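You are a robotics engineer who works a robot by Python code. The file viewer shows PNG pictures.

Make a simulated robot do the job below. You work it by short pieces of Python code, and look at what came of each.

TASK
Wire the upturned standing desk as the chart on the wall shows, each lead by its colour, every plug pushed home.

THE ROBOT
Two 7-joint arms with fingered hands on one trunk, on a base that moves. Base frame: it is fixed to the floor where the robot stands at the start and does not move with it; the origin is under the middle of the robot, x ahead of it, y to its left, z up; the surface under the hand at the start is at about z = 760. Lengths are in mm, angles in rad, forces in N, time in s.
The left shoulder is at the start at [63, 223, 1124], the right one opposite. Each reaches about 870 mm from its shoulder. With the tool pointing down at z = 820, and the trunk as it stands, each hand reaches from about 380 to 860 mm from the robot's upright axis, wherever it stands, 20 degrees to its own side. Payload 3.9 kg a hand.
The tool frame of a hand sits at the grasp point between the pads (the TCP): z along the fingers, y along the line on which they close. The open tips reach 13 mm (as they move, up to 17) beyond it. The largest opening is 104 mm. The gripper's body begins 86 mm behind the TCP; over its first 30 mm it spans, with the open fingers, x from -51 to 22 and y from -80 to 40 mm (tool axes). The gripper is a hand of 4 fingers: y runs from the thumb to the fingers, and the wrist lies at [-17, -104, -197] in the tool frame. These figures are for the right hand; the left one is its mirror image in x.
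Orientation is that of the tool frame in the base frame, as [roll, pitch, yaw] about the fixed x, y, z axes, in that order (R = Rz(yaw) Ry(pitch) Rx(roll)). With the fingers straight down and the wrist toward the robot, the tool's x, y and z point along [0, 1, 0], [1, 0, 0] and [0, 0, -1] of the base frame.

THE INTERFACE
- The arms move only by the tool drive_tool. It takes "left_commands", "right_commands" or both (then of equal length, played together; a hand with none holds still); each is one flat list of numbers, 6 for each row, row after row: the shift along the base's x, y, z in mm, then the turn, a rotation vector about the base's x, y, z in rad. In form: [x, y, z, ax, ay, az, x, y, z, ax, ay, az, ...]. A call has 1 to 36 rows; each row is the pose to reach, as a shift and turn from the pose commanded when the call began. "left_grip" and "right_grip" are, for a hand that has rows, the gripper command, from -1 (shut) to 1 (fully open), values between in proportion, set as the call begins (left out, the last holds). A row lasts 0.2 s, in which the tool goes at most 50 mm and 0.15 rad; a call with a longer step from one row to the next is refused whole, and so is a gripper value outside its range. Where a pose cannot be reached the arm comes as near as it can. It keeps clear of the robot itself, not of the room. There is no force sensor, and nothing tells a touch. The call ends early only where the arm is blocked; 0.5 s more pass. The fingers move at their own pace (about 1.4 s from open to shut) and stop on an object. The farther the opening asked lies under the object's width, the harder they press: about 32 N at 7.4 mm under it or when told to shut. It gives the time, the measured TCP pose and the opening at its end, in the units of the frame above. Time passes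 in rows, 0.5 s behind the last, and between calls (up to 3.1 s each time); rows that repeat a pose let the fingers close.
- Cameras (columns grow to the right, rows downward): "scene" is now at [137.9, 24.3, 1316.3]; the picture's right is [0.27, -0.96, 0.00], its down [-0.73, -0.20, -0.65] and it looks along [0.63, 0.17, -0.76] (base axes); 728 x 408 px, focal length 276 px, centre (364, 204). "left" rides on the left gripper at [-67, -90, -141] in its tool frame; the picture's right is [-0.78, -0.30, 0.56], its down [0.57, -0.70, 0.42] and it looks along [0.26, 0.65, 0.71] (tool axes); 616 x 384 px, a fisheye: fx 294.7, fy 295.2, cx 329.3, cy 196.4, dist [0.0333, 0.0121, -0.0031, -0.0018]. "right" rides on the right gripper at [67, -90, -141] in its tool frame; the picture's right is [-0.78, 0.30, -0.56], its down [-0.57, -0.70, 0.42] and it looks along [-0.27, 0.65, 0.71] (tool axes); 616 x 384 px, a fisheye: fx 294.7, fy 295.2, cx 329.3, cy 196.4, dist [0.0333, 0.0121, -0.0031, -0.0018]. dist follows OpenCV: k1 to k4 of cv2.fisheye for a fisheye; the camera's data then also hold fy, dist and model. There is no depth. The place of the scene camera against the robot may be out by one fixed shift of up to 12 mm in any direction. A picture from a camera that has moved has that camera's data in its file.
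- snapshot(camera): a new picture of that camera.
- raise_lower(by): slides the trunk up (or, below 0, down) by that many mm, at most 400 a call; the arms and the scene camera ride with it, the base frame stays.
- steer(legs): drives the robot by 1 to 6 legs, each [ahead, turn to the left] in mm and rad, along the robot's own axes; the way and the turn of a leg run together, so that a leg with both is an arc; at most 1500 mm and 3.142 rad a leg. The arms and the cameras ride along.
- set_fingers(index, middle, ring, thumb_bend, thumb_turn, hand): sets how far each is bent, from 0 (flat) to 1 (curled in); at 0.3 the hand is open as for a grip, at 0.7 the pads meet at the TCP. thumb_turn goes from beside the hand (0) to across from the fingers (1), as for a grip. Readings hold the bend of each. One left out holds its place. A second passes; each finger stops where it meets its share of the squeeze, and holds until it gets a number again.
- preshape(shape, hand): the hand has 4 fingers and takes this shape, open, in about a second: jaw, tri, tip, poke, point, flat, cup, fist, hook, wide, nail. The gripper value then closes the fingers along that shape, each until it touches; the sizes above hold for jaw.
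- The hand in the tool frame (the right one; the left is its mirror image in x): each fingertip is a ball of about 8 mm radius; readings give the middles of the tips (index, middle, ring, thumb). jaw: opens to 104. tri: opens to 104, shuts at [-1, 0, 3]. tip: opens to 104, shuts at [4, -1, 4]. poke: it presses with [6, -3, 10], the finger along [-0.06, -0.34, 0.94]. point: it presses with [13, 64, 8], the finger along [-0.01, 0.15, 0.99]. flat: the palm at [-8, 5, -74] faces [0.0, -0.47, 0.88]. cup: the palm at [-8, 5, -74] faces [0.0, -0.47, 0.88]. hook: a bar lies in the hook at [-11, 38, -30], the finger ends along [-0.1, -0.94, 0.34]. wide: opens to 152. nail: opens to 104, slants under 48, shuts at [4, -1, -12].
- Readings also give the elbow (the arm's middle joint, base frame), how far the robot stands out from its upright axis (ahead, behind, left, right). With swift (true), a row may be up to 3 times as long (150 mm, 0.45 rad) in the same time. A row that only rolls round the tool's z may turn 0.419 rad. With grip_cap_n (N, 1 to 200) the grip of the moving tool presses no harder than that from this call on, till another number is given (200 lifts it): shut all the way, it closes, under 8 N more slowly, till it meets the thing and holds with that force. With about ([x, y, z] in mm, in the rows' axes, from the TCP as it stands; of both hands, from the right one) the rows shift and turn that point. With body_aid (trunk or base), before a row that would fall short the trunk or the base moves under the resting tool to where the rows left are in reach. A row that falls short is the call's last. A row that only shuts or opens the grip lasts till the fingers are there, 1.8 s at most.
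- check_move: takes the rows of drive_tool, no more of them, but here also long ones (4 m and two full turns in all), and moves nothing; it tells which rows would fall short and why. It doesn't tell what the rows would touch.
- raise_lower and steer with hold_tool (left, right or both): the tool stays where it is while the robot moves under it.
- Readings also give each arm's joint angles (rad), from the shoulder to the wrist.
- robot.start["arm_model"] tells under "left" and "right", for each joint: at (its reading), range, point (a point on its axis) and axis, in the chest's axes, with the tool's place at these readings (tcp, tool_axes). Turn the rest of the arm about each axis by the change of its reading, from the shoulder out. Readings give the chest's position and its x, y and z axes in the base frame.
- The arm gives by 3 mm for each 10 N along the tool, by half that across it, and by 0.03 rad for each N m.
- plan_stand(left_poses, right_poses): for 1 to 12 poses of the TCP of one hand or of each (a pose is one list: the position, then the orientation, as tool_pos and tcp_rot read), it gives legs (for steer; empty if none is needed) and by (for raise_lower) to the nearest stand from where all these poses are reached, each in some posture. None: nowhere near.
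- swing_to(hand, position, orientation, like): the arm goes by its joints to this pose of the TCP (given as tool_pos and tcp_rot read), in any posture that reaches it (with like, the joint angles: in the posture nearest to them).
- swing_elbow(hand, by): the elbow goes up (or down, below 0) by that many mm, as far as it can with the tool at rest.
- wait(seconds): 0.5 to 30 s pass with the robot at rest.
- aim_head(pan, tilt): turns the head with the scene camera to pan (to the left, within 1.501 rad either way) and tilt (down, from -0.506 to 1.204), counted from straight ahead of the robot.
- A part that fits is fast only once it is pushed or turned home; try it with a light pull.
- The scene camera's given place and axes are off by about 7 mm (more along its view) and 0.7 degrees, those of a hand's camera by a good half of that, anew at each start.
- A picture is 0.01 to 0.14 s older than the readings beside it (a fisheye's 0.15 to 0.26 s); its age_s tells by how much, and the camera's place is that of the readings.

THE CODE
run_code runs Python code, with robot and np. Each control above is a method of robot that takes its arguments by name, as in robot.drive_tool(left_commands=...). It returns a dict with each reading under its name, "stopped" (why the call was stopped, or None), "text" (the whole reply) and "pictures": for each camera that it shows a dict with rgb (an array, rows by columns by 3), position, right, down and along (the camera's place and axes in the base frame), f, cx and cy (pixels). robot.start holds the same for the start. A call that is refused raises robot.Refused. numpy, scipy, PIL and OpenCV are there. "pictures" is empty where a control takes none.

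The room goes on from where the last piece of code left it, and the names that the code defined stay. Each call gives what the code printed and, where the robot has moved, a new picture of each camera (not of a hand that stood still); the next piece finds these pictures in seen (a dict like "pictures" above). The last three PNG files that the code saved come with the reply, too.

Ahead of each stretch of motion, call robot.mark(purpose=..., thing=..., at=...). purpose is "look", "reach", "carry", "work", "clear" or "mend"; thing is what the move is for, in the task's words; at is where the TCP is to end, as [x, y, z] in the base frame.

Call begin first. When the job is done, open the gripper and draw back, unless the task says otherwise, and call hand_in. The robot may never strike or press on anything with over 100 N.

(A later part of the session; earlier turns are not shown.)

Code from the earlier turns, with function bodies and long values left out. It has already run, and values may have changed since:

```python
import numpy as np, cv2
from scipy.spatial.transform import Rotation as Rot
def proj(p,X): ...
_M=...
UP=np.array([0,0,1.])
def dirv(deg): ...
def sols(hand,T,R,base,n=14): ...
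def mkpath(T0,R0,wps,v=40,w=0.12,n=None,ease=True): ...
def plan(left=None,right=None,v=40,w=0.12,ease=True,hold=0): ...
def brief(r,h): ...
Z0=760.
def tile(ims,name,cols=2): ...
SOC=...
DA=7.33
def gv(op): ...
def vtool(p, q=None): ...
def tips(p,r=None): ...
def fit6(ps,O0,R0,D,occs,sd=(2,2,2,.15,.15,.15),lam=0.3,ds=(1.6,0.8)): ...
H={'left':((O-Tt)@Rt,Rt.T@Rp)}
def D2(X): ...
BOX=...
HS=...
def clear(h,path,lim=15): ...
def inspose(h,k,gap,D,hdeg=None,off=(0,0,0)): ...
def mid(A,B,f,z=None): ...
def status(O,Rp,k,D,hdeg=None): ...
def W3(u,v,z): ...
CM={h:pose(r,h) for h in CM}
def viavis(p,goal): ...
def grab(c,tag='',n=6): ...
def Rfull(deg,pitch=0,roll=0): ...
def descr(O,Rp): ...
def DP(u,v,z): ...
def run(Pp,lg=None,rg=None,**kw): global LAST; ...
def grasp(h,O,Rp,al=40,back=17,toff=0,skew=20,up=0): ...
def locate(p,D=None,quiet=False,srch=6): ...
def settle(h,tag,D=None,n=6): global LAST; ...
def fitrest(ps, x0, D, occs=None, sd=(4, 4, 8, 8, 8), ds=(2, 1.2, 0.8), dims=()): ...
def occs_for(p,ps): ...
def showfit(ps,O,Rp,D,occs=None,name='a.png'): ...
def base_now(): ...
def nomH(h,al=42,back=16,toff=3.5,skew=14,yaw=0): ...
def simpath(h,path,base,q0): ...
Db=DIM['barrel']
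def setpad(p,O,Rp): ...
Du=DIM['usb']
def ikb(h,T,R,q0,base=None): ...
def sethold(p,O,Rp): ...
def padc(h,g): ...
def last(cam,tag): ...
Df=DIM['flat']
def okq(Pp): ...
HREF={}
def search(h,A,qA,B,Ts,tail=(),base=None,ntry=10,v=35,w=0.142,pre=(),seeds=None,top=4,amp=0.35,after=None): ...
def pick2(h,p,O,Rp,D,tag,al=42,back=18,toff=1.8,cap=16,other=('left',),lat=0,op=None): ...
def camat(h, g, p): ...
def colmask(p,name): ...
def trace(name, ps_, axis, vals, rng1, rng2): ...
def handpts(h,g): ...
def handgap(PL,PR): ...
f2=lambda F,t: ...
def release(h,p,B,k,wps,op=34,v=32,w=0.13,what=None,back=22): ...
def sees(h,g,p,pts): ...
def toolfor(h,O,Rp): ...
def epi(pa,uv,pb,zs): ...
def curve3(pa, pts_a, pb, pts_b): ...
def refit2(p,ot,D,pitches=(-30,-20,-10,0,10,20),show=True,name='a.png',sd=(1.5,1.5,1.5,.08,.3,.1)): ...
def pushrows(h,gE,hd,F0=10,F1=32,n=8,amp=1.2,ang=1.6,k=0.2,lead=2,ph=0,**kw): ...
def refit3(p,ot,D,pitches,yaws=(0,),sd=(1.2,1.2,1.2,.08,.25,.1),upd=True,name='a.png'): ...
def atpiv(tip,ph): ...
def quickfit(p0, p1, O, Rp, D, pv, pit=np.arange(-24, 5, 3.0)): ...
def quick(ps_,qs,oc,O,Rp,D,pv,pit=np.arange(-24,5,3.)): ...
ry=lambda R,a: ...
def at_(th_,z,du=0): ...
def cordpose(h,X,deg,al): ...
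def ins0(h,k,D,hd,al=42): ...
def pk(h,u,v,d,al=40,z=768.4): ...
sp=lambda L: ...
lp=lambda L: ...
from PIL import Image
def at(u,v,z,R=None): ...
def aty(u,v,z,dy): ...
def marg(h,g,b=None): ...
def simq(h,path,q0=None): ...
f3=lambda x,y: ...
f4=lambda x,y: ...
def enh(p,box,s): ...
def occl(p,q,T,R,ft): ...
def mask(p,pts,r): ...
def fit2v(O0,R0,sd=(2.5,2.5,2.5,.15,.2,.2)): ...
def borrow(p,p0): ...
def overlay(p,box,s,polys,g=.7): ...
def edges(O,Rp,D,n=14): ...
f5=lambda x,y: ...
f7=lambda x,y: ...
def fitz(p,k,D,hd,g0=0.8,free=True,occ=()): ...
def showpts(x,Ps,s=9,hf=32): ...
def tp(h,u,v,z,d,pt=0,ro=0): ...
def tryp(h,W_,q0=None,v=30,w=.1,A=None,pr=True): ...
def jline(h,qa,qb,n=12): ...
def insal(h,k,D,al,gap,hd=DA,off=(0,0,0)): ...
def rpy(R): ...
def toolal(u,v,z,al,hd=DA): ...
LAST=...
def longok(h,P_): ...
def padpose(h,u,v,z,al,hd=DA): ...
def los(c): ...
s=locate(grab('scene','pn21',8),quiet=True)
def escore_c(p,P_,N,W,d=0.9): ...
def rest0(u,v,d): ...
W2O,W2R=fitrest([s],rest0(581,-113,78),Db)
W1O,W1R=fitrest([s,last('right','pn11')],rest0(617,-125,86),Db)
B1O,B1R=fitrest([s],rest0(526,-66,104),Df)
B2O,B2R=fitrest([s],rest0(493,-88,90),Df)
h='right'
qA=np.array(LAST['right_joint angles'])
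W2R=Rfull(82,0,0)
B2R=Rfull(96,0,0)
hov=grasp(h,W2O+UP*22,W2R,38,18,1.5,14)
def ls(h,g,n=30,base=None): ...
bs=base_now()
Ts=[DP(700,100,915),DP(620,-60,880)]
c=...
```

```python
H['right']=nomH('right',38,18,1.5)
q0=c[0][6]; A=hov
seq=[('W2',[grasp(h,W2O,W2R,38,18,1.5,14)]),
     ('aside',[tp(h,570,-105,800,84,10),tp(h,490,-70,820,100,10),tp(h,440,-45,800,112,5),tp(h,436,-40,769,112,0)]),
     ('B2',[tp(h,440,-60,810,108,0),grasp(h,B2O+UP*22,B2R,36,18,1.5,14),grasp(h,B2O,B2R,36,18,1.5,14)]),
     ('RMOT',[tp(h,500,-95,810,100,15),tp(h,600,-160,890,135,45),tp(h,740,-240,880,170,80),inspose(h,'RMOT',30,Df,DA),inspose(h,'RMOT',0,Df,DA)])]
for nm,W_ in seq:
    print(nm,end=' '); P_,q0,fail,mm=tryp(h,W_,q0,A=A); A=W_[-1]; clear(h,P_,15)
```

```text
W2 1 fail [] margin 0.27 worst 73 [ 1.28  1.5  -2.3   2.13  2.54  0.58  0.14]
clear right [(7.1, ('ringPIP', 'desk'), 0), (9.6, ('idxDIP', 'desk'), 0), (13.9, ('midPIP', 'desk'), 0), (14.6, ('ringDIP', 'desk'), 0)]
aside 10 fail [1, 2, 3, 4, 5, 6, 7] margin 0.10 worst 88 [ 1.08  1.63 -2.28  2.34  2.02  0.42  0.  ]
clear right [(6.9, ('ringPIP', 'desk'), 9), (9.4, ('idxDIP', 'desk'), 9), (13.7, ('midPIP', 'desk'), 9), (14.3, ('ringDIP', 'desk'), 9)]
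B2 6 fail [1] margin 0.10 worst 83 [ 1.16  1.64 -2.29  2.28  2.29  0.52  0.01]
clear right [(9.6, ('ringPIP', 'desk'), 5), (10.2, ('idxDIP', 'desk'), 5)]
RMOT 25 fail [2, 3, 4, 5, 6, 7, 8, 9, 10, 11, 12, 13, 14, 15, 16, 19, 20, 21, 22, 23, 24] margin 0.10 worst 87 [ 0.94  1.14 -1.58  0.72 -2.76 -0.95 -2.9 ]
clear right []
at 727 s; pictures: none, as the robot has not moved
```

```python
def chain(h,seq,q0,A,base=None,pr=True):
    out=[]
    for nm,W_ in seq:
        P_=mkpath(*A,W_,30,.1); q0,fail,mm,worst=simpath(h,P_,base or base_now(),np.array(q0)); A=W_[-1]; out.append((len(fail),mm))
        if pr: print('  ',nm,len(P_),'fail',len(fail),'margin %.2f'%mm,round(worst),q0.round(2))
    return out
for q0 in ([-0.47,1.33,-0.49,2.02,-0.27,-0.24,2.34],[-0.55,0.36,0.05,2.17,0.62,-0.86,0.67]):
    print(q0); chain(h,seq,q0,hov)
```

```text
[-0.47, 1.33, -0.49, 2.02, -0.27, -0.24, 2.34]
   W2 1 fail 0 margin 0.57 73 [-0.43  1.26 -0.54  1.95 -0.3  -0.23  2.31]
   aside 10 fail 0 margin 0.27 88 [-0.69  1.31 -0.47  2.04 -0.62  0.12  2.19]
   B2 6 fail 0 margin 0.24 83 [-0.69  1.28 -0.41  2.02 -0.53 -0.05  2.28]
   RMOT 25 fail 13 margin 0.10 99 [-1.05  2.47  0.14  1.18 -1.73 -1.32  2.89]
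[-0.55, 0.36, 0.05, 2.17, 0.62, -0.86, 0.67]
   W2 1 fail 0 margin 0.41 73 [-0.54  0.35  0.03  2.11  0.62 -0.81  0.64]
   aside 10 fail 3 margin 0.10 89 [-0.83  0.66 -0.05  2.3   1.09 -0.75  0.14]
   B2 6 fail 0 margin 0.11 83 [-0.77  0.54 -0.    2.25  0.85 -0.73  0.41]
   RMOT 25 fail 0 margin 0.10 88 [ 0.35  0.84 -0.05  1.    2.01 -1.   -2.39]
at 727 s; pictures: none, as the robot has not moved
```

```python
def rmotway(d1,p1,d2,p2,d3,p3): return [tp(h,500,-95,810,d1,p1),tp(h,600,-160,890,d2,p2),tp(h,740,-240,880,d3,p3),inspose(h,'RMOT',30,Df,DA),inspose(h,'RMOT',0,Df,DA)]
VAR=[(100,15,135,45,170,80),(115,5,160,15,185,55),(110,0,150,0,180,40),(96,25,110,70,150,90),(100,20,120,55,160,85),(110,10,150,35,180,70)]
gB=grasp(h,B2O,B2R,36,18,1.5,14)
for base in (bs,(bs[0],bs[1],bs[2],1290),(bs[0],bs[1],-12,1218)):
    print('base',base); S_=[x for x in sols(h,*gB,base,40) if x[2]>0.2]; res=[]
    for x in S_:
        for i,vv in enumerate(VAR):
            P_=mkpath(*gB,rmotway(*vv),60,.2); q,fail,mm,worst=simpath(h,P_,base,x[0]); res.append((-len(fail)+mm,i,x[0].round(2),q.round(2)))
    res.sort(key=lambda r:-r[0]); seen_=[]
    for r in res:
        if all(np.abs(r[2]-z).max()>0.6 for z in seen_) and len(seen_)<4: seen_.append(r[2]); print('  %.2f'%r[0],r[1:])
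```

```text
base (134.2, 187.8, np.float64(7.792226013779197), 1218.4)
  0.50 (1, array([-0.69,  1.28, -0.41,  2.01, -0.55, -0.04,  2.31]), array([ 0.4 ,  0.83, -0.35,  0.64, -0.71,  1.03,  0.31]))
  0.30 (2, array([-0.77,  1.07, -0.26,  2.2 ,  0.5 , -0.29,  1.11]), array([ 0.46,  1.  , -0.84,  0.75, -0.17,  0.92,  0.17]))
  0.26 (2, array([-0.7 ,  0.13,  0.15,  2.25,  0.81, -1.04,  0.12]), array([ 0.36,  0.61,  0.31,  1.02,  1.59, -1.18, -2.33]))
  0.24 (2, array([ 0.34,  1.72, -1.35,  2.27,  2.52,  0.34, -0.29]), array([ 0.36,  0.89, -0.14,  0.99,  2.11, -0.97, -2.42]))
base (134.2, 187.8, np.float64(7.792226013779197), 1290)
  0.27 (1, array([-0.67,  0.35,  0.  ,  2.03,  0.89, -0.74,  0.15]), array([ 0.61,  0.65,  0.21,  0.42,  1.74, -1.18, -2.73]))
  -0.69 (1, array([-0.61,  0.98, -0.45,  1.96,  0.4 , -0.17,  1.13]), array([ 0.77,  0.77, -2.13,  0.34,  1.08,  1.15, -0.14]))
  -0.78 (2, array([-0.05,  1.45, -0.95,  2.01,  2.61,  0.22, -0.56]), array([ 0.65,  0.7 , -0.  ,  0.34,  1.96, -1.16, -2.78]))
  -0.84 (1, array([-0.55,  1.06, -0.54,  1.81, -0.41, -0.  ,  2.01]), array([ 0.74,  0.78, -1.99,  0.33,  0.94,  1.13, -0.13]))
base (134.2, 187.8, -12, 1218)
  -1.68 (5, array([ 0.13,  1.27, -1.06,  2.08,  0.3 , -0.28,  1.51]), array([ 0.9 ,  0.38,  0.02,  0.49,  1.56, -1.14, -2.53]))
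  -1.71 (2, array([ 1.36,  1.23, -2.19,  2.11,  2.65,  0.36, -0.23]), array([ 0.9 ,  0.38,  0.02,  0.49,  1.56, -1.14, -2.53]))
  -1.75 (0, array([-0.22,  0.94, -0.57,  2.13,  0.73, -0.6 ,  0.8 ]), array([ 0.9 ,  0.38,  0.02,  0.49,  1.56, -1.14, -2.53]))
  -1.81 (0, array([-0.37,  0.02, -0.07,  2.1 ,  0.61, -1.24,  0.06]), array([ 1.04,  0.38,  0.04,  0.23,  1.59, -1.15, -2.66]))
at 727 s; pictures: none, as the robot has not moved
```

```python
hov2=(hov[0]+UP*25,hov[1])
for seed in ([-0.47,1.33,-0.49,2.02,-0.27,-0.24,2.34],[-0.55,0.9,-0.3,2.1,0.3,-0.5,1.6]):
    qT,o=ikb(h,*hov2,np.array(seed)); J=jline(h,qA,qT,14); print(o,qT.round(2))
    print([D2(g[0]).round().astype(int).tolist() for g in J]); print('max u',[round(max(D2(x)[0]+r for x,r in zip(*handpts('right',g_)))) for g_ in J]); clear(h,J,30)
    P_=mkpath(*CM[h],J[1:-1]+[hov2,hov],40,.14); q,fail,mm,worst=simpath(h,P_,bs,qA); print(len(P_),fail,round(mm,2),q.round(2), okq({h:P_}) if len(P_)<=36 else '')
```

```text
True [-0.53  1.41 -0.43  2.08 -0.25 -0.26  2.37]
[[763, 211, 882], [746, 205, 870], [732, 194, 861], [721, 178, 852], [712, 156, 844], [703, 130, 835], [694, 101, 827], [684, 68, 819], [672, 34, 813], [658, -1, 807], [642, -34, 804], [626, -66, 804], [608, -94, 806], [590, -117, 811], [573, -135, 818]]
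max u [820, 805, 792, 781, 770, 759, 747, 733, 719, 704, 687, 668, 650, 631, 612]
clear right [(19.2, ('ringPIP', 'desk'), 9)]
13 [] 0.17 [ 1.3   1.6  -2.24  2.18  2.63  0.51  0.02] True
True [-0.62  1.09 -0.22  2.19  0.35 -0.44  1.54]
[[763, 211, 882], [732, 222, 869], [708, 228, 861], [689, 226, 857], [675, 218, 854], [666, 204, 851], [659, 183, 847], [654, 156, 842], [648, 124, 835], [642, 87, 827], [633, 46, 820], [621, 2, 815], [607, -44, 812], [591, -90, 813], [573, -135, 818]]
max u [820, 794, 772, 754, 740, 730, 721, 712, 703, 692, 680, 667, 651, 632, 612]
clear right []
14 [] 0.13 [ 1.19  1.63 -2.11  2.18  2.67  0.48 -0.05] True
at 727 s; pictures: scene
```

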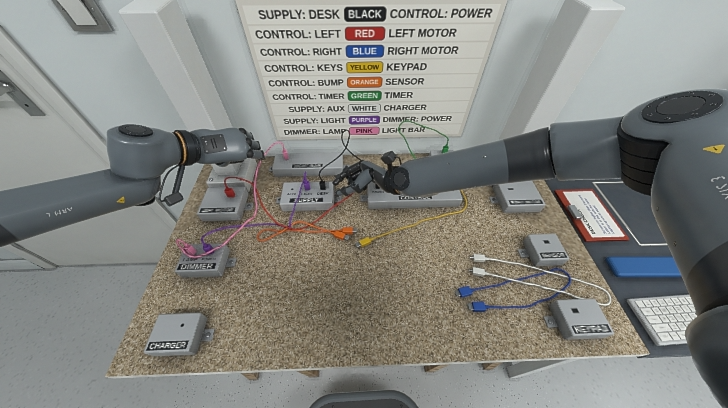

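```python
hov2=(hov[0]+UP*35,hov[1]); qT,o=ikb(h,*hov2,np.array([-0.5,1.2,-0.4,2.05,-0.1,-0.3,2.1])); print(qT.round(2)); J=jline(h,qA,qT,14); clear(h,J,40)
robot.mark(purpose='reach',thing='white plug that lies over the blue lead',at=[float(x) for x in hov[0]-UP*22])
try:
    r=robot.swing_to(hand='right',position=[float(x) for x in hov2[0]],orientation=[float(x) for x in Rot.from_matrix(hov2[1]).as_euler('xyz')],like=[float(x) for x in qT])
    LAST=r; CM[h]=hov2; brief(r,h); print(r['stopped'])
except robot.Refused as e: print('refused',e)
```

```text
[-0.59  1.36 -0.34  2.15 -0.04 -0.3   2.13]
clear right [(24.1, ('ringPIP', 'desk'), 9), (37.5, ('ringDIP', 'desk'), 9), (37.6, ('midPIP', 'desk'), 9)]
right pos [585.6 -59.4 829.6] err [0.42 1.23 1.5 ] rot err mrad [ 1. -1.  3.] open 21.6 idx [ 7.9 17.3  3.8] thumb [  0.4 -17.9   1.8] elbow [196.0, -307.4, 1150.0] q [-0.6, 1.319, -0.311, 2.155, 0.035, -0.316, 2.028] chest z 1218.2
None
at 731 s; pictures: scene, right
```

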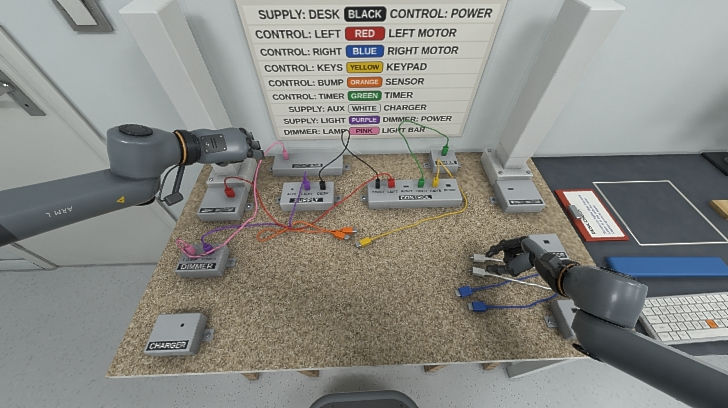

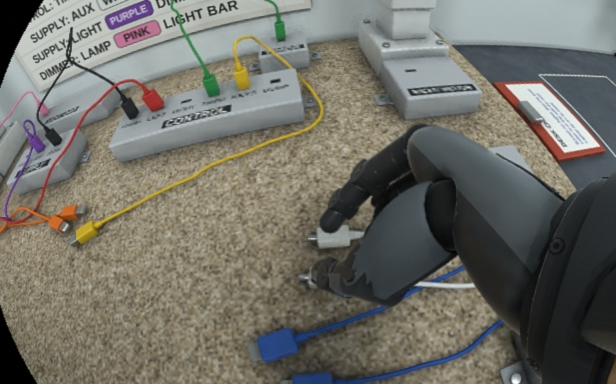

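```python
p=settle(h,'w2a'); oc=occs_for(p,[p])
B1O,B1R=fitrest([p],[B1O[0],B1O[1],106,0,0],Df,oc); W1O,W1R=fitrest([p],[W1O[0],W1O[1],91,0,0],Db,oc)
W2O=np.r_[W2O[:2],768.4]
g=viavis(p,grasp(h,W2O+UP*20,W2R,37,17,2.2,14)); run(plan(right=[g],v=18,w=.08),rg=gv(24))
p=settle(h,'w2b'); oc=occs_for(p,[p]); O,Rp=fitrest([p],[W2O[0],W2O[1],82,0,0],Db,oc); showfit([p],O,Rp,Db,oc)
```

```text
locate right 354 med px 0.05 3 dev [ 0.8  0.8  1.9  0.5 -0.3  0.9] sd [0.07 0.06 0.08]
vis-cmd (u,v,z) [-1.65  2.7   2.37] rot mrad [ 1.8 -0.7  3.2]
O [528.86   2.95 768.78] desk [524.92 -64.55 768.78] dir 106.9 pitch(nose down) -0.0 roll -3.0
score 59.3 {}
O [625.58 -44.71 768.67] desk [ 614.76 -124.16  768.67] dir 85.0 pitch(nose down) 5.6 roll -4.6
score 51.3 {}
right pos [587.8 -61.4 788.2] err [ 0.5   0.71 -0.49] rot err mrad [ 2. -1.  4.] open 26.8 idx [ 9.3 18.8  3.7] thumb [ -0.1 -20.9   1.4] elbow [195.8, -295.2, 1122.3] q [-0.501, 1.222, -0.433, 2.039, -0.038, -0.304, 2.007] chest z 1219.8
locate right 326 med px 0.05 4 dev [ 0.3  0.7  0.   1.9 -0.8 -0.3] sd [0.06 0.06 0.07]
vis-cmd (u,v,z) [-1.94  2.59  2.19] rot mrad [ 3.7 -4.1  5.2]
O [588.69 -36.64 768.51] desk [ 579.21 -111.44  768.51] dir 81.3 pitch(nose down) 4.4 roll -2.7
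score 52.1 {}
at 732 s; pictures: scene, right, a.png
```

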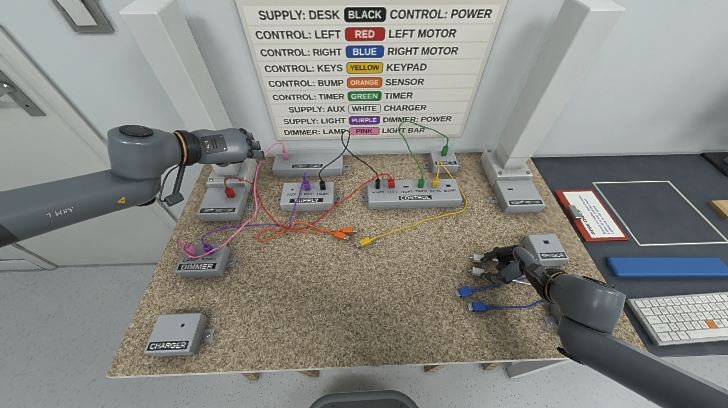

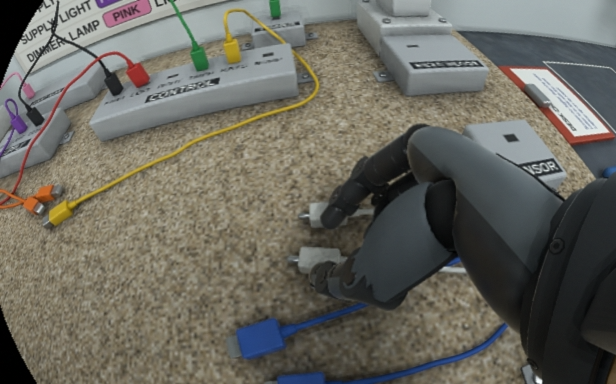

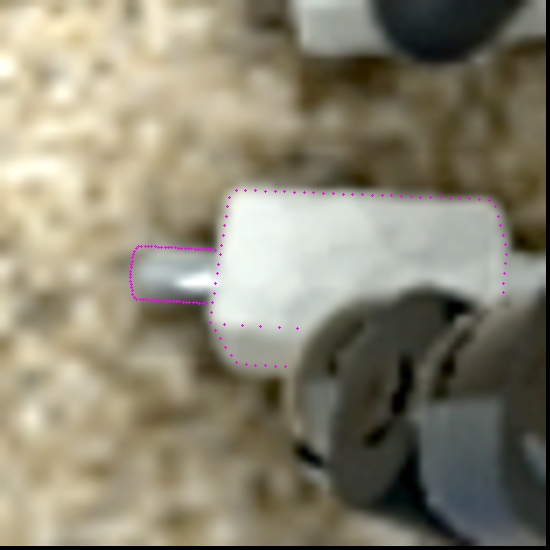

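```python
Rp=Rfull(81.3,0,0)
p,O2,R2=pick2(h,p,O,Rp,Db,'w2c',37,back=16,toff=2.2,cap=12,other=(),lat=2)
```

```text
shift [  0.6    1.97 -19.71] turn [-0.13  0.18 -0.82]
right pos [585.9 -58.7 769.7] err [0.23 1.07 0.72] rot err mrad [ 4. -3.  6.] open 26.1 idx [ 7.9 19.   4.1] thumb [ -0.2 -21.1   3.8] elbow [192.2, -288.6, 1103.9] q [-0.476, 1.155, -0.463, 1.993, -0.061, -0.307, 1.984] chest z 1219.8
right pos [587.2 -58.8 771.6] err [-0.44  1.27  2.62] rot err mrad [ 6. -1.  7.] open 14.6 idx [ 7.9 13.3  3.6] thumb [  0.6 -17.1   2.8] elbow [195.7, -287.4, 1108.1] q [-0.471, 1.162, -0.466, 1.993, -0.052, -0.307, 1.986] chest z 1221.7
right pos [587.5 -58.2 770.8] err [-0.14  1.87  1.82] rot err mrad [ 6. -1.  7.] open 12.7 idx [ 7.6 11.1  4.7] thumb [  0.7 -14.8   3.2] elbow [193.6, -286.9, 1104.5] q [-0.468, 1.162, -0.468, 1.991, -0.051, -0.307, 1.986] chest z 1221.7
locate right 323 med px 0.05 {'RIGHT': [0.1, -0.1], 'BUMP': [-0.0, -0.1], 'RMOT': [-0.0, -0.0], 'SENS': [-0.1, -0.1]} dev [ 0.3 -1.   0.1 -0.2  0.  -0.1] sd [0.05 0.06 0.06]
vis-cmd (u,v,z) [-2.09  3.33  4.06] rot mrad [ 7.7 -2.5  5.6]
O [588.72 -36.67 768.82] desk [ 579.23 -111.48  768.82] dir 82.8 pitch(nose down) 3.9 roll -2.8
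PAD [[-14.86 -12.     1.99]
 [-14.94  14.79   3.65]]
at 735 s; pictures: scene, right, a.png
```

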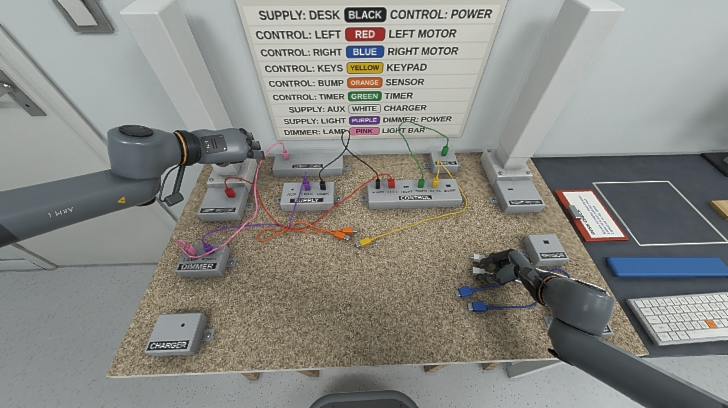

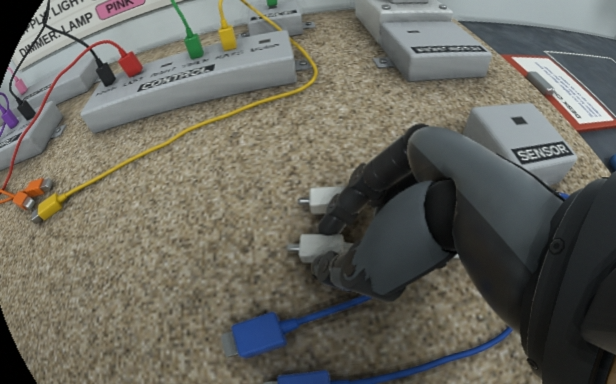

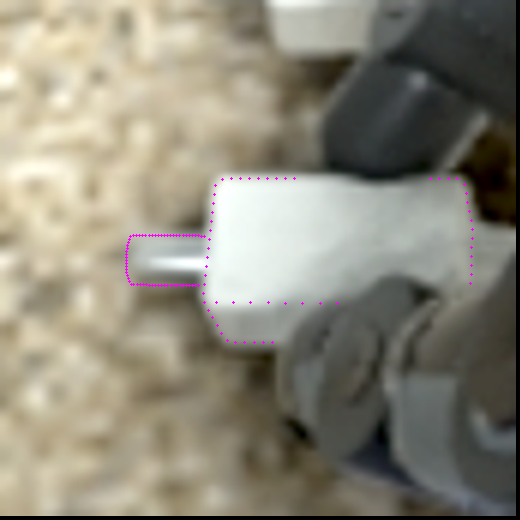

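```python
h='right'
W_=[tp(h,576,-110,795,84,6),tp(h,520,-90,812,96,6),tp(h,450,-72,806,108,4),tp(h,428,-66,785,112,3),tp(h,426,-64,771.5,112,3)]
P_,q,fail,mm=tryp(h,W_,v=26,w=.1); clear(h,P_,15); print(okq({h:P_}))
chain(h,[('B2',[(W_[-1][0]+UP*35,W_[-1][1]),grasp(h,B2O+UP*25,B2R,36,18,1.5,14),gB])],q,W_[-1])
```

```text
10 fail [] margin 0.30 worst 93 [-0.74  1.41 -0.47  2.12 -0.15  0.06  1.81]
clear right [(10.8, ('ringPIP', 'desk'), 9), (12.5, ('idxDIP', 'desk'), 9)]
True
   B2 7 fail 0 margin 0.24 83 [-0.7   1.24 -0.41  2.08 -0.13 -0.11  1.84]
at 735 s; pictures: scene
```

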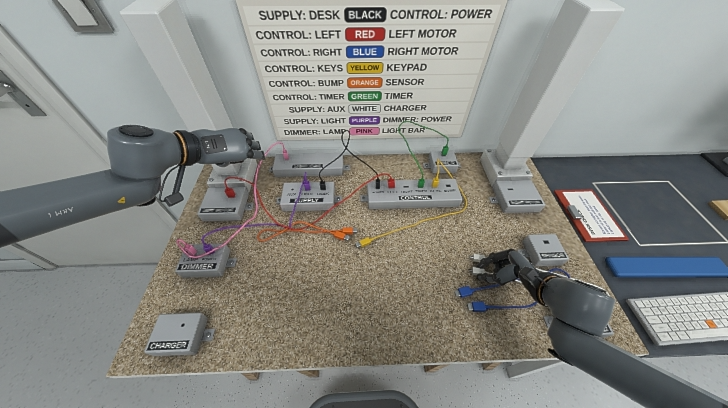

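```python
W_[-1]=tp(h,427,-66,766.5,112,3)
robot.mark(purpose='carry',thing='white plug off the blue lead, to the near side',at=[float(x) for x in W_[-1][0]])
run(plan(right=W_,v=26,w=.1))
p=settle(h,'w2d',Db)
```

```text
right pos [439.7 -28.9 770.3] err [ 0.82  1.62 -0.13] rot err mrad [3. 1. 2.] open 15.0 idx [ 8.6 11.6  4.2] thumb [  0.2 -15.2   2.6] elbow [183.2, -309.0, 1180.5] q [-0.737, 1.401, -0.48, 2.11, -0.105, 0.059, 1.749] chest z 1221.6
locate right 428 med px 0.09 {'RMOT': [-0.0, -0.0], 'SENS': [0.1, -0.0]} dev [-0.7 -1.6  2.4  0.7 -2.1  2.4] sd [0.06 0.06 0.08]
vis-cmd (u,v,z) [-3.26  1.18  4.2 ] rot mrad [ 5.1 -3.5  3.7]
at 738 s; pictures: scene, right
```

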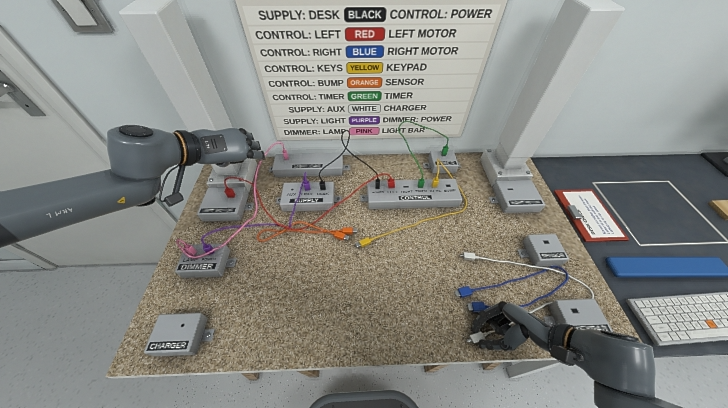

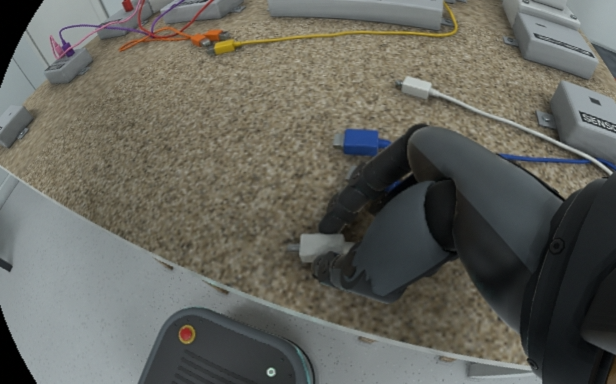

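```python
hB=viavis(p,grasp(h,np.r_[B2O[:2],768.4]+UP*22,B2R,36,18,1.5,14)); g=CM[h]
robot.mark(purpose='clear',thing='let go of the white plug',at=[float(x) for x in g[0]+UP*25])
run({h:[g,g,(g[0]+UP*8,g[1]),(g[0]+UP*22,g[1])]},rg=gv(28))
robot.mark(purpose='reach',thing='near plug of the blue lead',at=[float(x) for x in hB[0]-UP*22])
run(plan(right=[mid(CM[h],hB,.5,802),hB],v=22,w=.08),rg=gv(31))
p=settle(h,'b2a'); oc=occs_for(p,[p]); O,Rp=fitrest([p],[B2O[0],B2O[1],96,0,0],Df,oc); showfit([p],O,Rp,Df,oc)
s=locate(grab('scene','b2a',8),quiet=True); Image.fromarray(enh(s,(440,235,630,365),7)).save('b.png')
```

```text
right pos [438.9 -29.2 792.7] err [0.02 1.32 0.27] rot err mrad [ 1. -2.  1.] open 29.6 idx [ 9.3 22.1  5.4] thumb [  0.  -23.2   2. ] elbow [182.3, -310.4, 1205.0] q [-0.836, 1.452, -0.372, 2.175, -0.091, 0.054, 1.768] chest z 1221.5
right pos [504.2 -43.9 788.5] err [0.3  2.74 0.24] rot err mrad [-3.  4. -3.] open 28.8 idx [ 9.  23.   4.5] thumb [  0.2 -25.    2.6] elbow [164.0, -299.3, 1161.3] q [-0.744, 1.281, -0.351, 2.145, -0.052, -0.15, 1.806] chest z 1221.6
locate right 471 med px 0.09 2 dev [-0.2 -0.7  0.4  2.2 -2.7  0.7] sd [0.05 0.05 0.06]
vis-cmd (u,v,z) [-2.9   2.42  2.14] rot mrad [0.4 2.4 1.2]
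O [499.56 -22.9  769.13] desk [492.55 -86.45 769.13] dir 92.2 pitch(nose down) 1.2 roll -5.6
score 56.1 {}
at 741 s; pictures: scene, right, a.png, b.png
```

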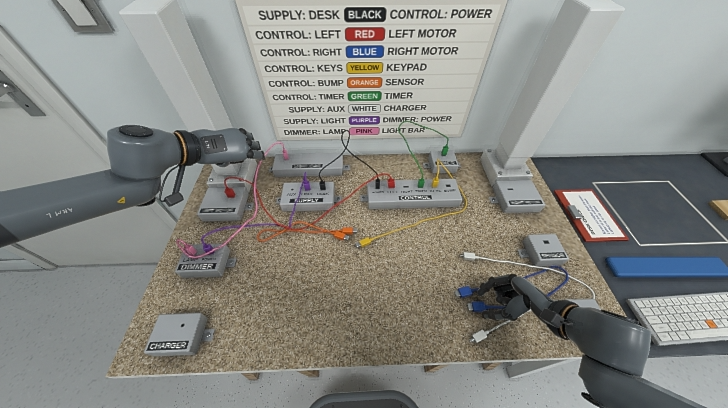

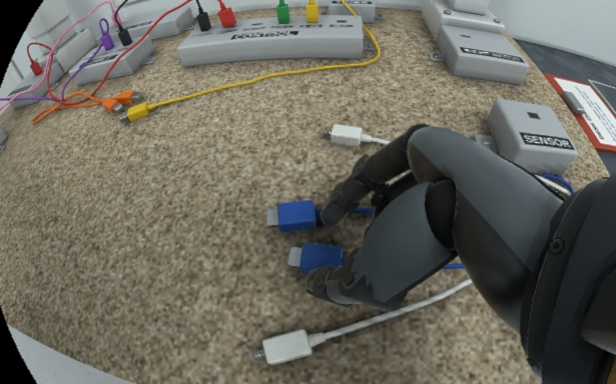

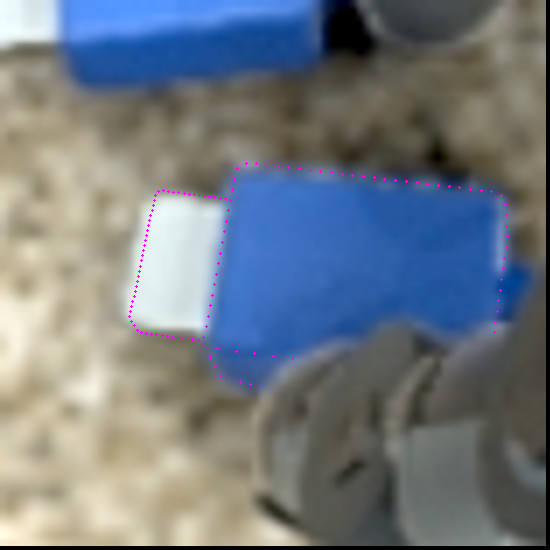

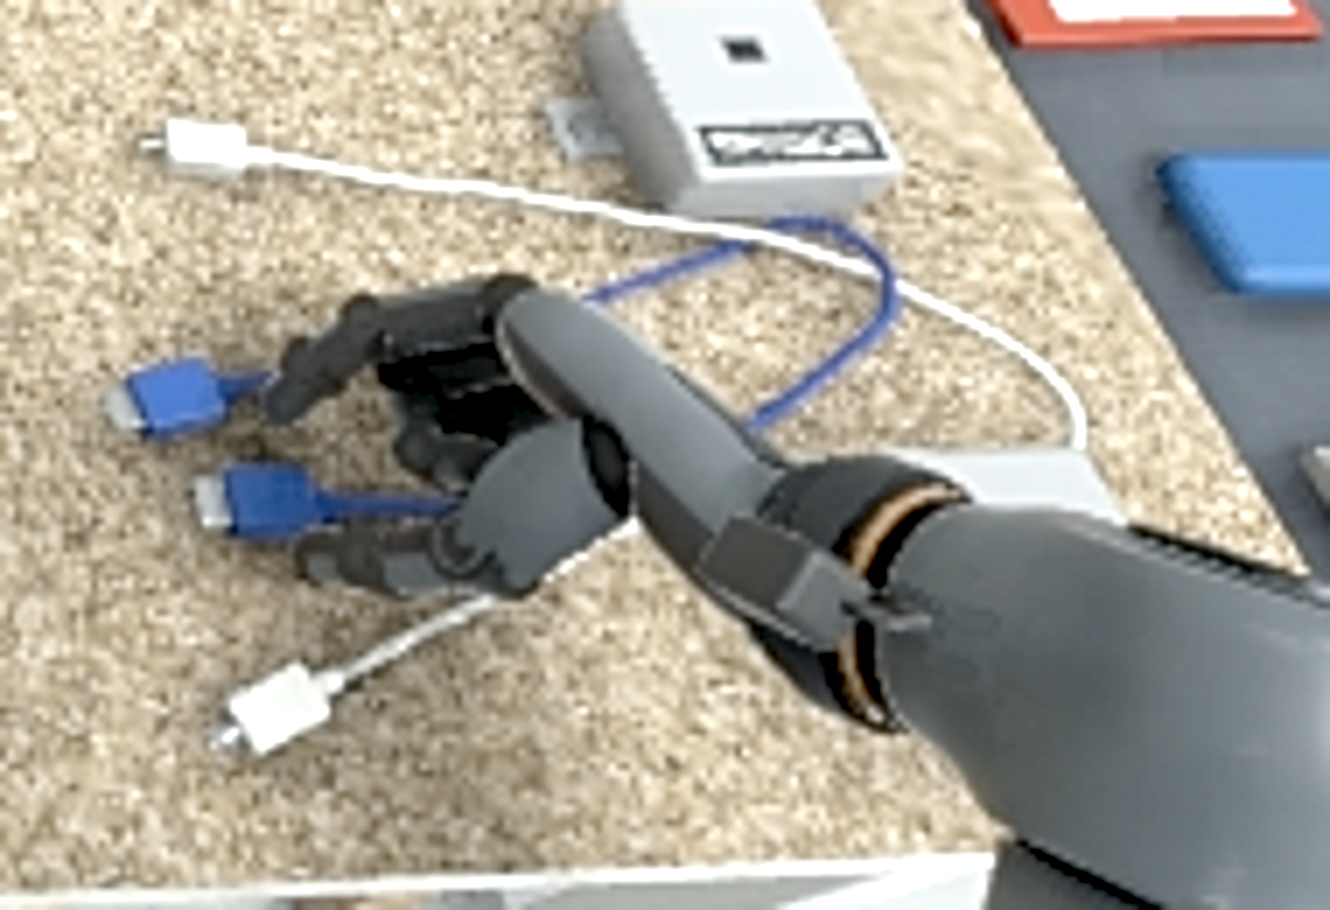

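```python
O,Rp=fitrest([p],[O[0],O[1],92.5,0,0],Df,oc,sd=(4,4,8,2,1.5))
p,O2,R2=pick2(h,p,O,Rp,Df,'b2b',36,back=18,toff=0.8,cap=17,other=(),lat=1.5)
```

```text
O [499.71 -22.52 768.67] desk [492.76 -86.09 768.67] dir 92.9 pitch(nose down) -0.6 roll -0.3
score 55.8 {}
shift [ -0.08  -1.27 -20.64] turn [ 0.91 -0.67 -2.98]
right pos [502.5 -48.2 770.6] err [ 0.02 -0.22  2.99] rot err mrad [ 1. -5.  6.] open 33.3 idx [ 8.4 21.9  3.9] thumb [  0.2 -25.    2.6] elbow [144.0, -288.0, 1133.5] q [-0.735, 1.162, -0.367, 2.087, -0.086, -0.138, 1.773] chest z 1220.5
right pos [504.2 -45.6 770.5] err [0.22 2.31 2.88] rot err mrad [ 4. -3.  4.] open 25.6 idx [ 8.2 17.9  3.2] thumb [  1.  -21.8   2.7] elbow [145.7, -287.9, 1131.0] q [-0.73, 1.164, -0.37, 2.087, -0.082, -0.14, 1.775] chest z 1220.4
right pos [503.3 -47.7 770.1] err [-0.68  0.21  2.48] rot err mrad [3. 2. 6.] open 17.3 idx [ 7.8 11.7  3.9] thumb [  1.8 -20.    3.2] elbow [146.5, -288.9, 1132.8] q [-0.728, 1.175, -0.374, 2.089, -0.077, -0.141, 1.778] chest z 1220.4
locate right 444 med px 0.08 {'RMOT': [0.2, -0.0], 'SENS': [0.0, -0.1]} dev [-0.2 -0.3  0.9  1.9 -2.8  0.2] sd [0.04 0.05 0.05]
vis-cmd (u,v,z) [-3.19  2.42  5.11] rot mrad [5.  1.7 5. ]
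O [498.35 -22.59 768.7 ] desk [491.4  -85.99 768.7 ] dir 90.8 pitch(nose down) -0.1 roll -0.8
PAD [[-16.93 -14.98   3.98]
 [-16.56  17.27   5.1 ]]
at 744 s; pictures: scene, right, a.png
```

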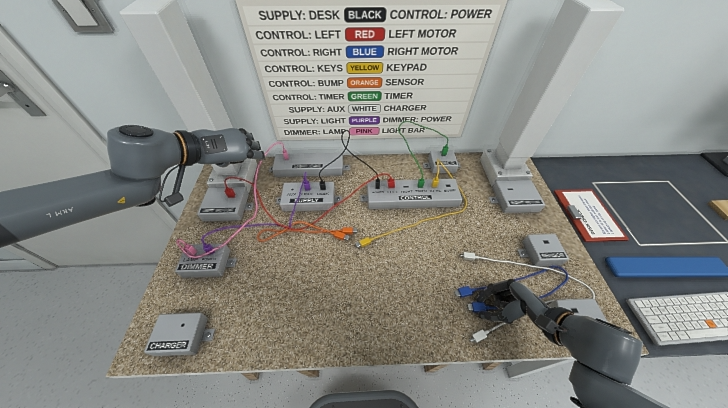

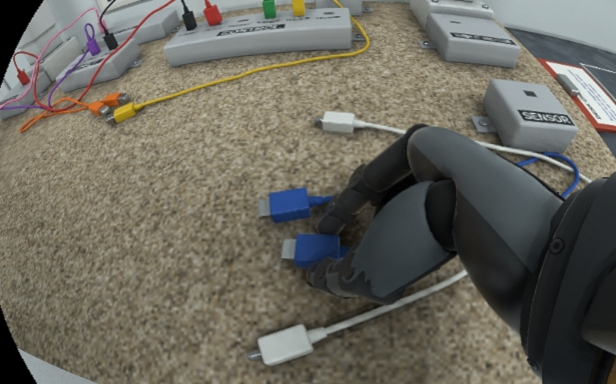

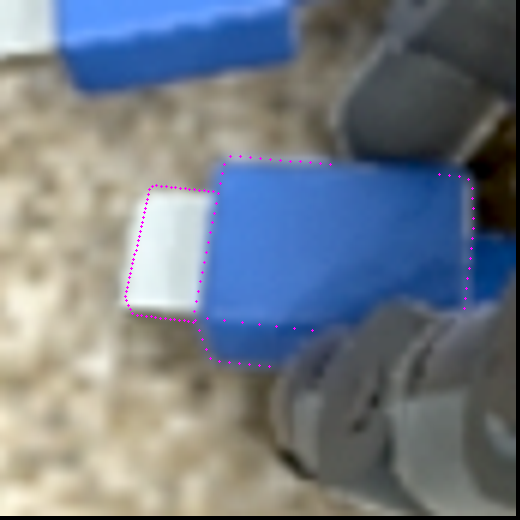

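```python
s=locate(grab('scene','b2b',8),quiet=True); oc=occs_for(p,[p])
B1O,B1R=fitrest([p],[B1O[0],B1O[1],106,0,0],Df,oc,sd=(5,5,10,8,15))
T,R=vtool(p)
for k,(c,rad) in HS.items():
    X=D2(T+R@(np.array(c,float)*[-1,1,1]))
    if X[2]-rad-Z0<25: print(k,X.round(0),'bottom %.1f'%(X[2]-rad-Z0))
print([D2(t).round(1) for t in tips(p,p['r'])])
tile([enh(s,(450,270,540,350),10),enh(p,(250,160,430,320),5)],'a.png',2)
```

```text
O [528.82   2.77 768.37] desk [524.85 -64.72 768.37] dir 107.7 pitch(nose down) 0.1 roll -0.3
score 60.4 {}
idxDIP [ 518. -115.  783.] bottom 11.5
thIP [ 465. -107.  794.] bottom 22.3
ringPIP [ 498. -165.  782.] bottom 9.9
ringDIP [ 471. -156.  788.] bottom 17.0
midPIP [ 511. -145.  789.] bottom 16.4
[array([ 504.3, -104.5,  772.9]), array([ 479.8, -144.6,  805.3]), array([ 469.9, -163.1,  799.7]), array([ 472.3, -100.5,  773.6])]
at 744 s; pictures: a.png
```

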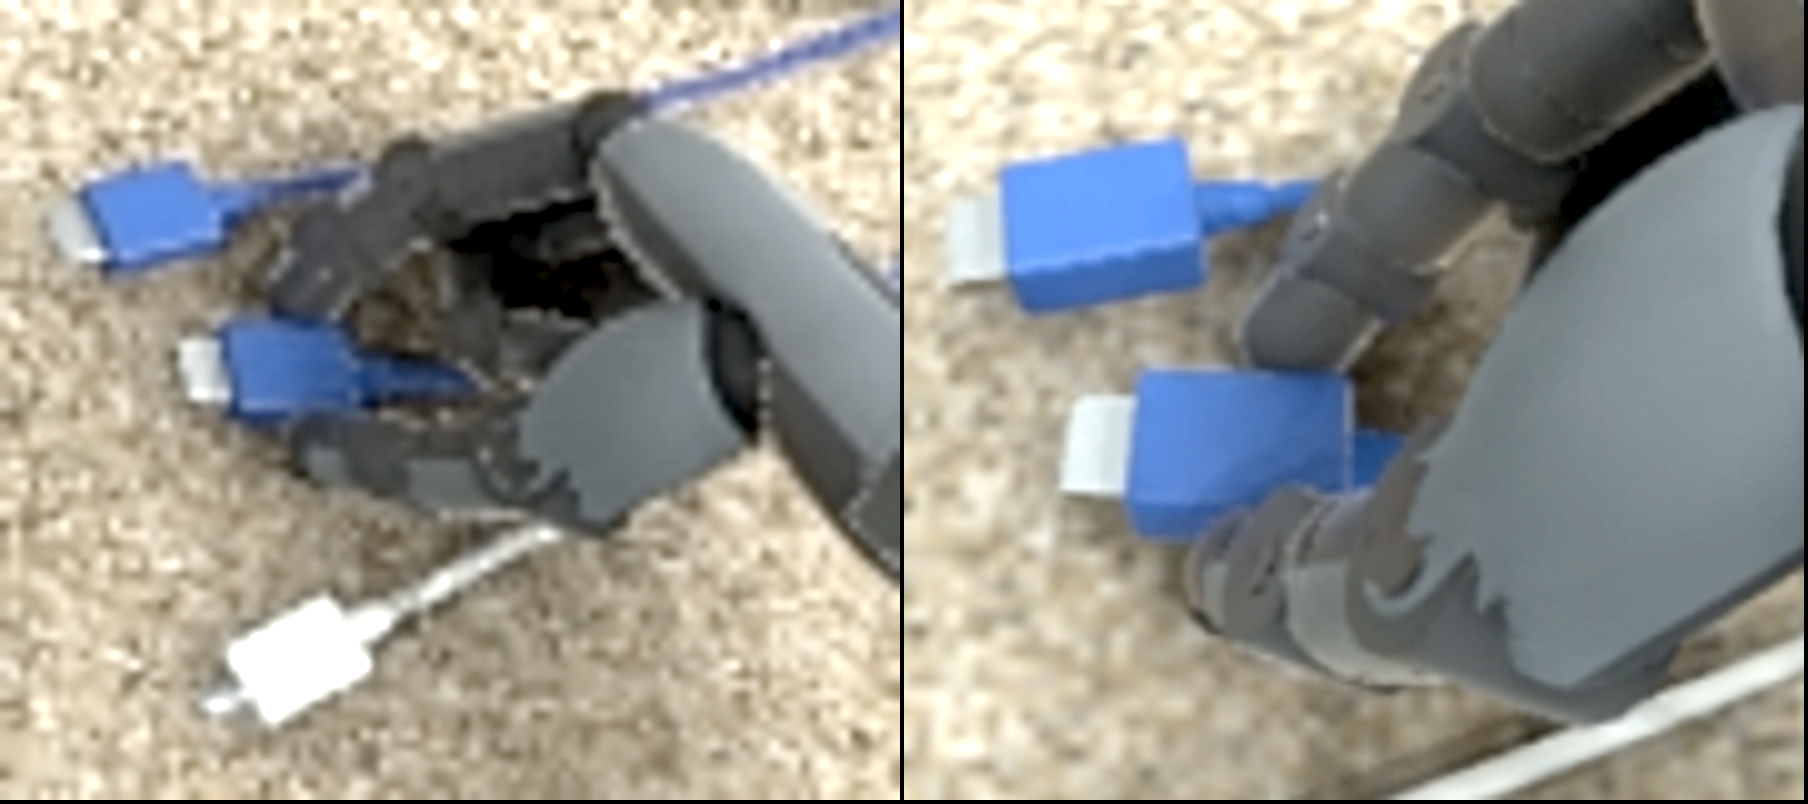

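```python
robot.mark(purpose='mend',thing='pinch the blue plug lower',at=[float(x) for x in CM[h][0]])
T,R=CM[h]; Cp=padc(h,(T,R)); dR=Rot.from_rotvec(np.radians(4.5)*R2[:,1]).as_matrix()
print('ring rise',(dR@R-R)@np.array([-34,22,-40.]))
g=(Cp+dR@(T-Cp)-R2[:,0]*1.0+UP*0.0,dR@R)
run({h:[mid(CM[h],g,.5),g,g]},rg=gv(25)); run({h:[g]},rg=-1,grip_cap_n=9); run({h:[g]},rg=-1,grip_cap_n=18)
p=settle(h,'b2c',Df); oc=occs_for(p,[p]); O2,R2,sc=fit6([p],O2,R2,Df,oc,sd=(2,2,.6,.05,.04,.15)); descr(O2,R2); showfit([p],O2,R2,Df,oc); sethold(p,O2,R2); setpad(p,O2,R2); HREF[h]=H[h]
```

```text
ring rise [-0.07  0.91  4.24]
right pos [505.2 -49.5 770.6] err [ 1.22 -0.64  2.55] rot err mrad [-1.  0.  0.] open 25.3 idx [ 7.8 14.8  3.8] thumb [  1.9 -23.7   2.8] elbow [150.5, -292.8, 1136.2] q [-0.726, 1.197, -0.384, 2.117, -0.185, -0.232, 1.857] chest z 1218.7
right pos [506.5 -49.7 772. ] err [ 2.52 -0.84  3.95] rot err mrad [ 1. -1. -2.] open 9.2 idx [ 8.3 11.9  6.4] thumb [  1.6 -20.8   4.2] elbow [149.8, -293.2, 1137.6] q [-0.726, 1.201, -0.38, 2.119, -0.183, -0.23, 1.859] chest z 1220.7
right pos [504.  -47.1 770.9] err [0.02 1.76 2.85] rot err mrad [4. 3. 2.] open 12.3 idx [ 7.7 10.2  3.7] thumb [  0.5 -20.5   2.6] elbow [151.0, -294.1, 1138.5] q [-0.724, 1.203, -0.386, 2.121, -0.18, -0.232, 1.859] chest z 1220.6
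locate right 428 med px 0.07 {'RMOT': [0.1, -0.0], 'SENS': [-0.0, -0.1]} dev [ 0.8 -0.2 -0.1 -0.4 -1.3  1.4] sd [0.04 0.05 0.05]
vis-cmd (u,v,z) [-3.01  2.15  4.93] rot mrad [ 4.5  2.3 -0.2]
O [497.67 -22.5  768.68] desk [490.73 -85.81 768.68] dir 90.9 pitch(nose down) -1.3 roll -1.5
PAD [[-18.17 -14.44   4.23]
 [-18.87  17.09   5.34]]
at 746 s; pictures: scene, right, a.png
```

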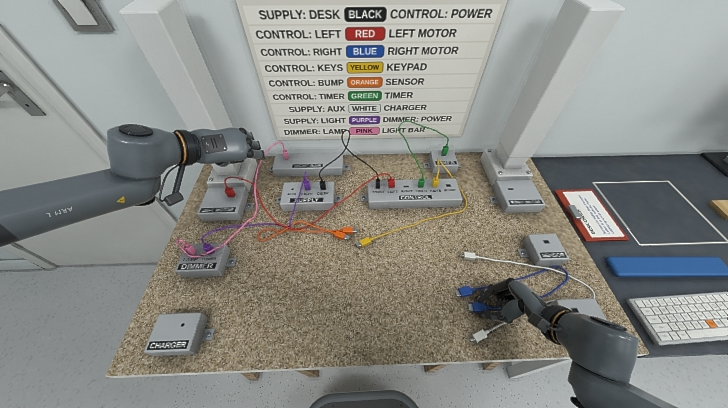

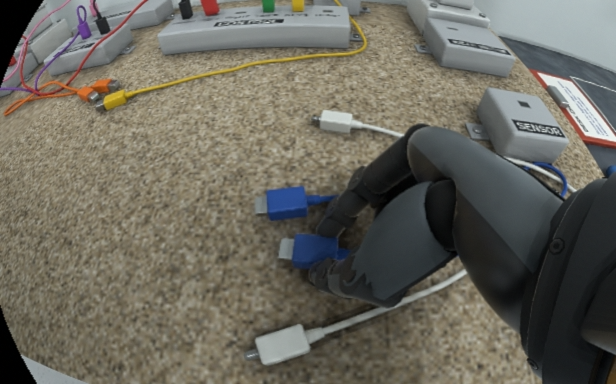

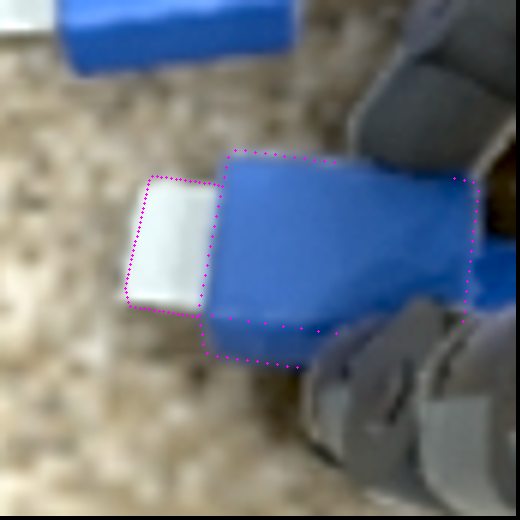

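```python
hd=DA; BR=(-1.8,-1.5,0)
gH=inspose(h,'RMOT',9,Df,hd); gH=(gH[0]-W3(*BR),gH[1])
for vv in [(102,5,145,10,180,42,187,80),(110,5,160,15,185,55,187,85),(102,3,140,3,178,25,187,70)]:
    W_=[tp(h,497,-92,802,vv[0],vv[1]),tp(h,565,-135,868,vv[2],vv[3]),tp(h,690,-220,890,vv[4],vv[5]),tp(h,790,-275,865,vv[6],vv[7]),inspose(h,'RMOT',28,Df,hd),gH]
    P_,q,fail,mm=tryp(h,W_,v=34,w=.125); clear(h,P_[2:],22)
pl=last('left','pn21'); X=SOC['RMOT']+UP*3; Xs,rs=handpts('right',gH)
for u,v,z,d,al in [(735,0,900,-90,55),(740,-20,890,-100,62),(730,-30,885,-85,62),(740,0,880,-110,62),(720,-40,885,-70,60)]:
    Wg=grasp('left',DP(u,v,z),Rfull(d),al,0,0,14); c=camat('left',Wg,pl); dd=(X-c['position']); L=np.linalg.norm(dd)
    _,q,fail,mm=tryp('left',[(DP(700,330,950),mid(CM['left'],Wg,.35)[1]),(DP(700,130,925),mid(CM['left'],Wg,.75)[1]),Wg],pr=False)
    print((u,v,z,d,al),'cam',D2(c['position']).round(0),'dist %.0f'%L,'px',proj(c,X).round(0),'los %.0f'%los(c['position']),'sens %.2f'%np.linalg.norm(proj(c,X+dirv(DA))-proj(c,X)),'max u %.0f'%max(D2(x)[0]+r for x,r in zip(*handpts('left',Wg))),fail,round(mm,2),handgap([Wg],[gH]))
```

```text
24 fail [] margin 0.31 worst 78 [ 0.36  0.99 -0.7   0.85 -0.17  0.84  0.03]
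clear right []
24 fail [] margin 0.35 worst 78 [ 0.37  1.01 -0.76  0.87 -0.1   0.83  0.  ]
clear right []
25 fail [] margin 0.32 worst 78 [ 0.34  0.93 -0.57  0.82 -0.33  0.87  0.09]
clear right []
(735, 0, 900, -90, 55) cam [ 670.   79. 1049.] dist 463 px [474. 220.] los 6 sens 0.63 max u 787 [] 0.42 224
(740, -20, 890, -100, 62) cam [ 695.   86. 1029.] dist 451 px [434. 203.] los 8 sens 0.64 max u 804 [] 0.5 203
(730, -30, 885, -85, 62) cam [ 659.   61. 1024.] dist 439 px [456. 235.] los 8 sens 0.65 max u 778 [] 0.43 193
(740, 0, 880, -110, 62) cam [ 714.  112. 1019.] dist 463 px [424. 173.] los 11 sens 0.63 max u 814 [] 0.56 222
(720, -40, 885, -70, 60) cam [ 629.   24. 1027.] dist 425 px [477. 269.] los 8 sens 0.66 max u 758 [] 0.37 184
at 746 s; pictures: none, as the robot has not moved
```

```python
vv=(106,5,152,12,183,48,187,82)
W_=[tp(h,497,-92,802,vv[0],vv[1]),tp(h,565,-135,868,vv[2],vv[3]),tp(h,690,-220,890,vv[4],vv[5]),tp(h,790,-275,865,vv[6],vv[7]),inspose(h,'RMOT',28,Df,hd),gH]
Wg=grasp('left',DP(730,-30,885),Rfull(-85),62,0,0,14); WL=[(DP(705,330,950),mid(CM['left'],Wg,.35)[1]),(DP(705,130,925),mid(CM['left'],Wg,.75)[1]),Wg]
Pp=plan(left=WL,right=W_,v=34,w=.125); print(len(Pp['left']),okq(Pp),handgap(Pp['left'],Pp['right']))
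print([(round(max(D2(x)[0]+r for x,r in zip(*handpts('left',g_)))),round(D2(g_[0])[1])) for g_ in Pp['left']])
assert okq(Pp) is True
robot.mark(purpose='carry',thing='blue plug to RIGHT MOTOR',at=[float(x) for x in inspose(h,'RMOT',0,Df,hd)[0]])
run(Pp)
p=settle(h,'b2d',Df); pl=locate(grab('left','b2d',8))
O,Rp=refit3(p,[pl],Df,(-15,-5,5,15)); status(O,Rp,'RMOT',Df,hd)
```

```text
24 True 193
[(808, 413), (799, 402), (790, 390), (781, 378), (772, 367), (763, 355), (753, 343), (743, 332), (743, 311), (745, 288), (746, 266), (746, 243), (747, 221), (747, 198), (746, 176), (746, 153), (748, 131), (754, 105), (759, 79), (764, 53), (769, 27), (774, 1), (777, -17), (778, -25)]
left pos [727.6  68.4 883. ] err [ 0.26 -0.02 -0.15] rot err mrad [-4. -2.  0.] open 29.5 idx [-9.4 21.7  3.4] thumb [  0.9 -21.9   3. ] elbow [360.9, 475.8, 996.1] q [0.63, 0.257, -1.096, 1.45, 0.147, -0.524, 2.042] chest z 1220.1
right pos [ 843.8 -172.6  839.6] err [ 1.01  0.36 -0.83] rot err mrad [ 3. -0.  1.] open 9.1 idx [7.6 9.  5.3] thumb [ -1.3 -19.4   3.2] elbow [371.6, -228.0, 1066.2] q [0.335, 0.967, -0.628, 0.848, -0.243, 0.852, 0.061] chest z 1220.1
locate right 58 med px 0.09 {} dev [ 1.  -3.2 -1.6  1.4 -2.2  2. ] sd [0.11 0.05 0.11]
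vis-cmd (u,v,z) [-1.14 -1.09 -0.51] rot mrad [ 4.6 -1.2  2. ]
locate left 174 med px 0.05 1 dev [ 0.3  0.5  0.2 -2.   1.2  2. ] sd [0.17 0.14 0.13]
55.5 [-3.  3.  5.] [array([-17.9, -13.1,   2.4]), array([-18.2,  16.7,   5. ])]
53.9 [-4.  2.  6.] [array([-18. , -13. ,   2.1]), array([-17.7,  16.7,   4.9])]
53.6 [-5.  6.  6.] [array([-17.9, -12.8,   2. ]), array([-18. ,  16.9,   5.4])]
46.1 [ 0. -8.  3.] [array([-17.6, -14.1,   3.4]), array([-19. ,  15.7,   4.6])]
O [ 848.44 -177.29  816.16] desk [ 818.88 -284.09  816.16] dir -46.6 pitch(nose down) 83.7 roll 122.5
tip - socket (u,v,z) [ 2.61 -1.5   9.33] tilt about (u,v,z) deg [-5.24 -3.57  3.58]
at 752 s; pictures: scene, right, left, a.png
```

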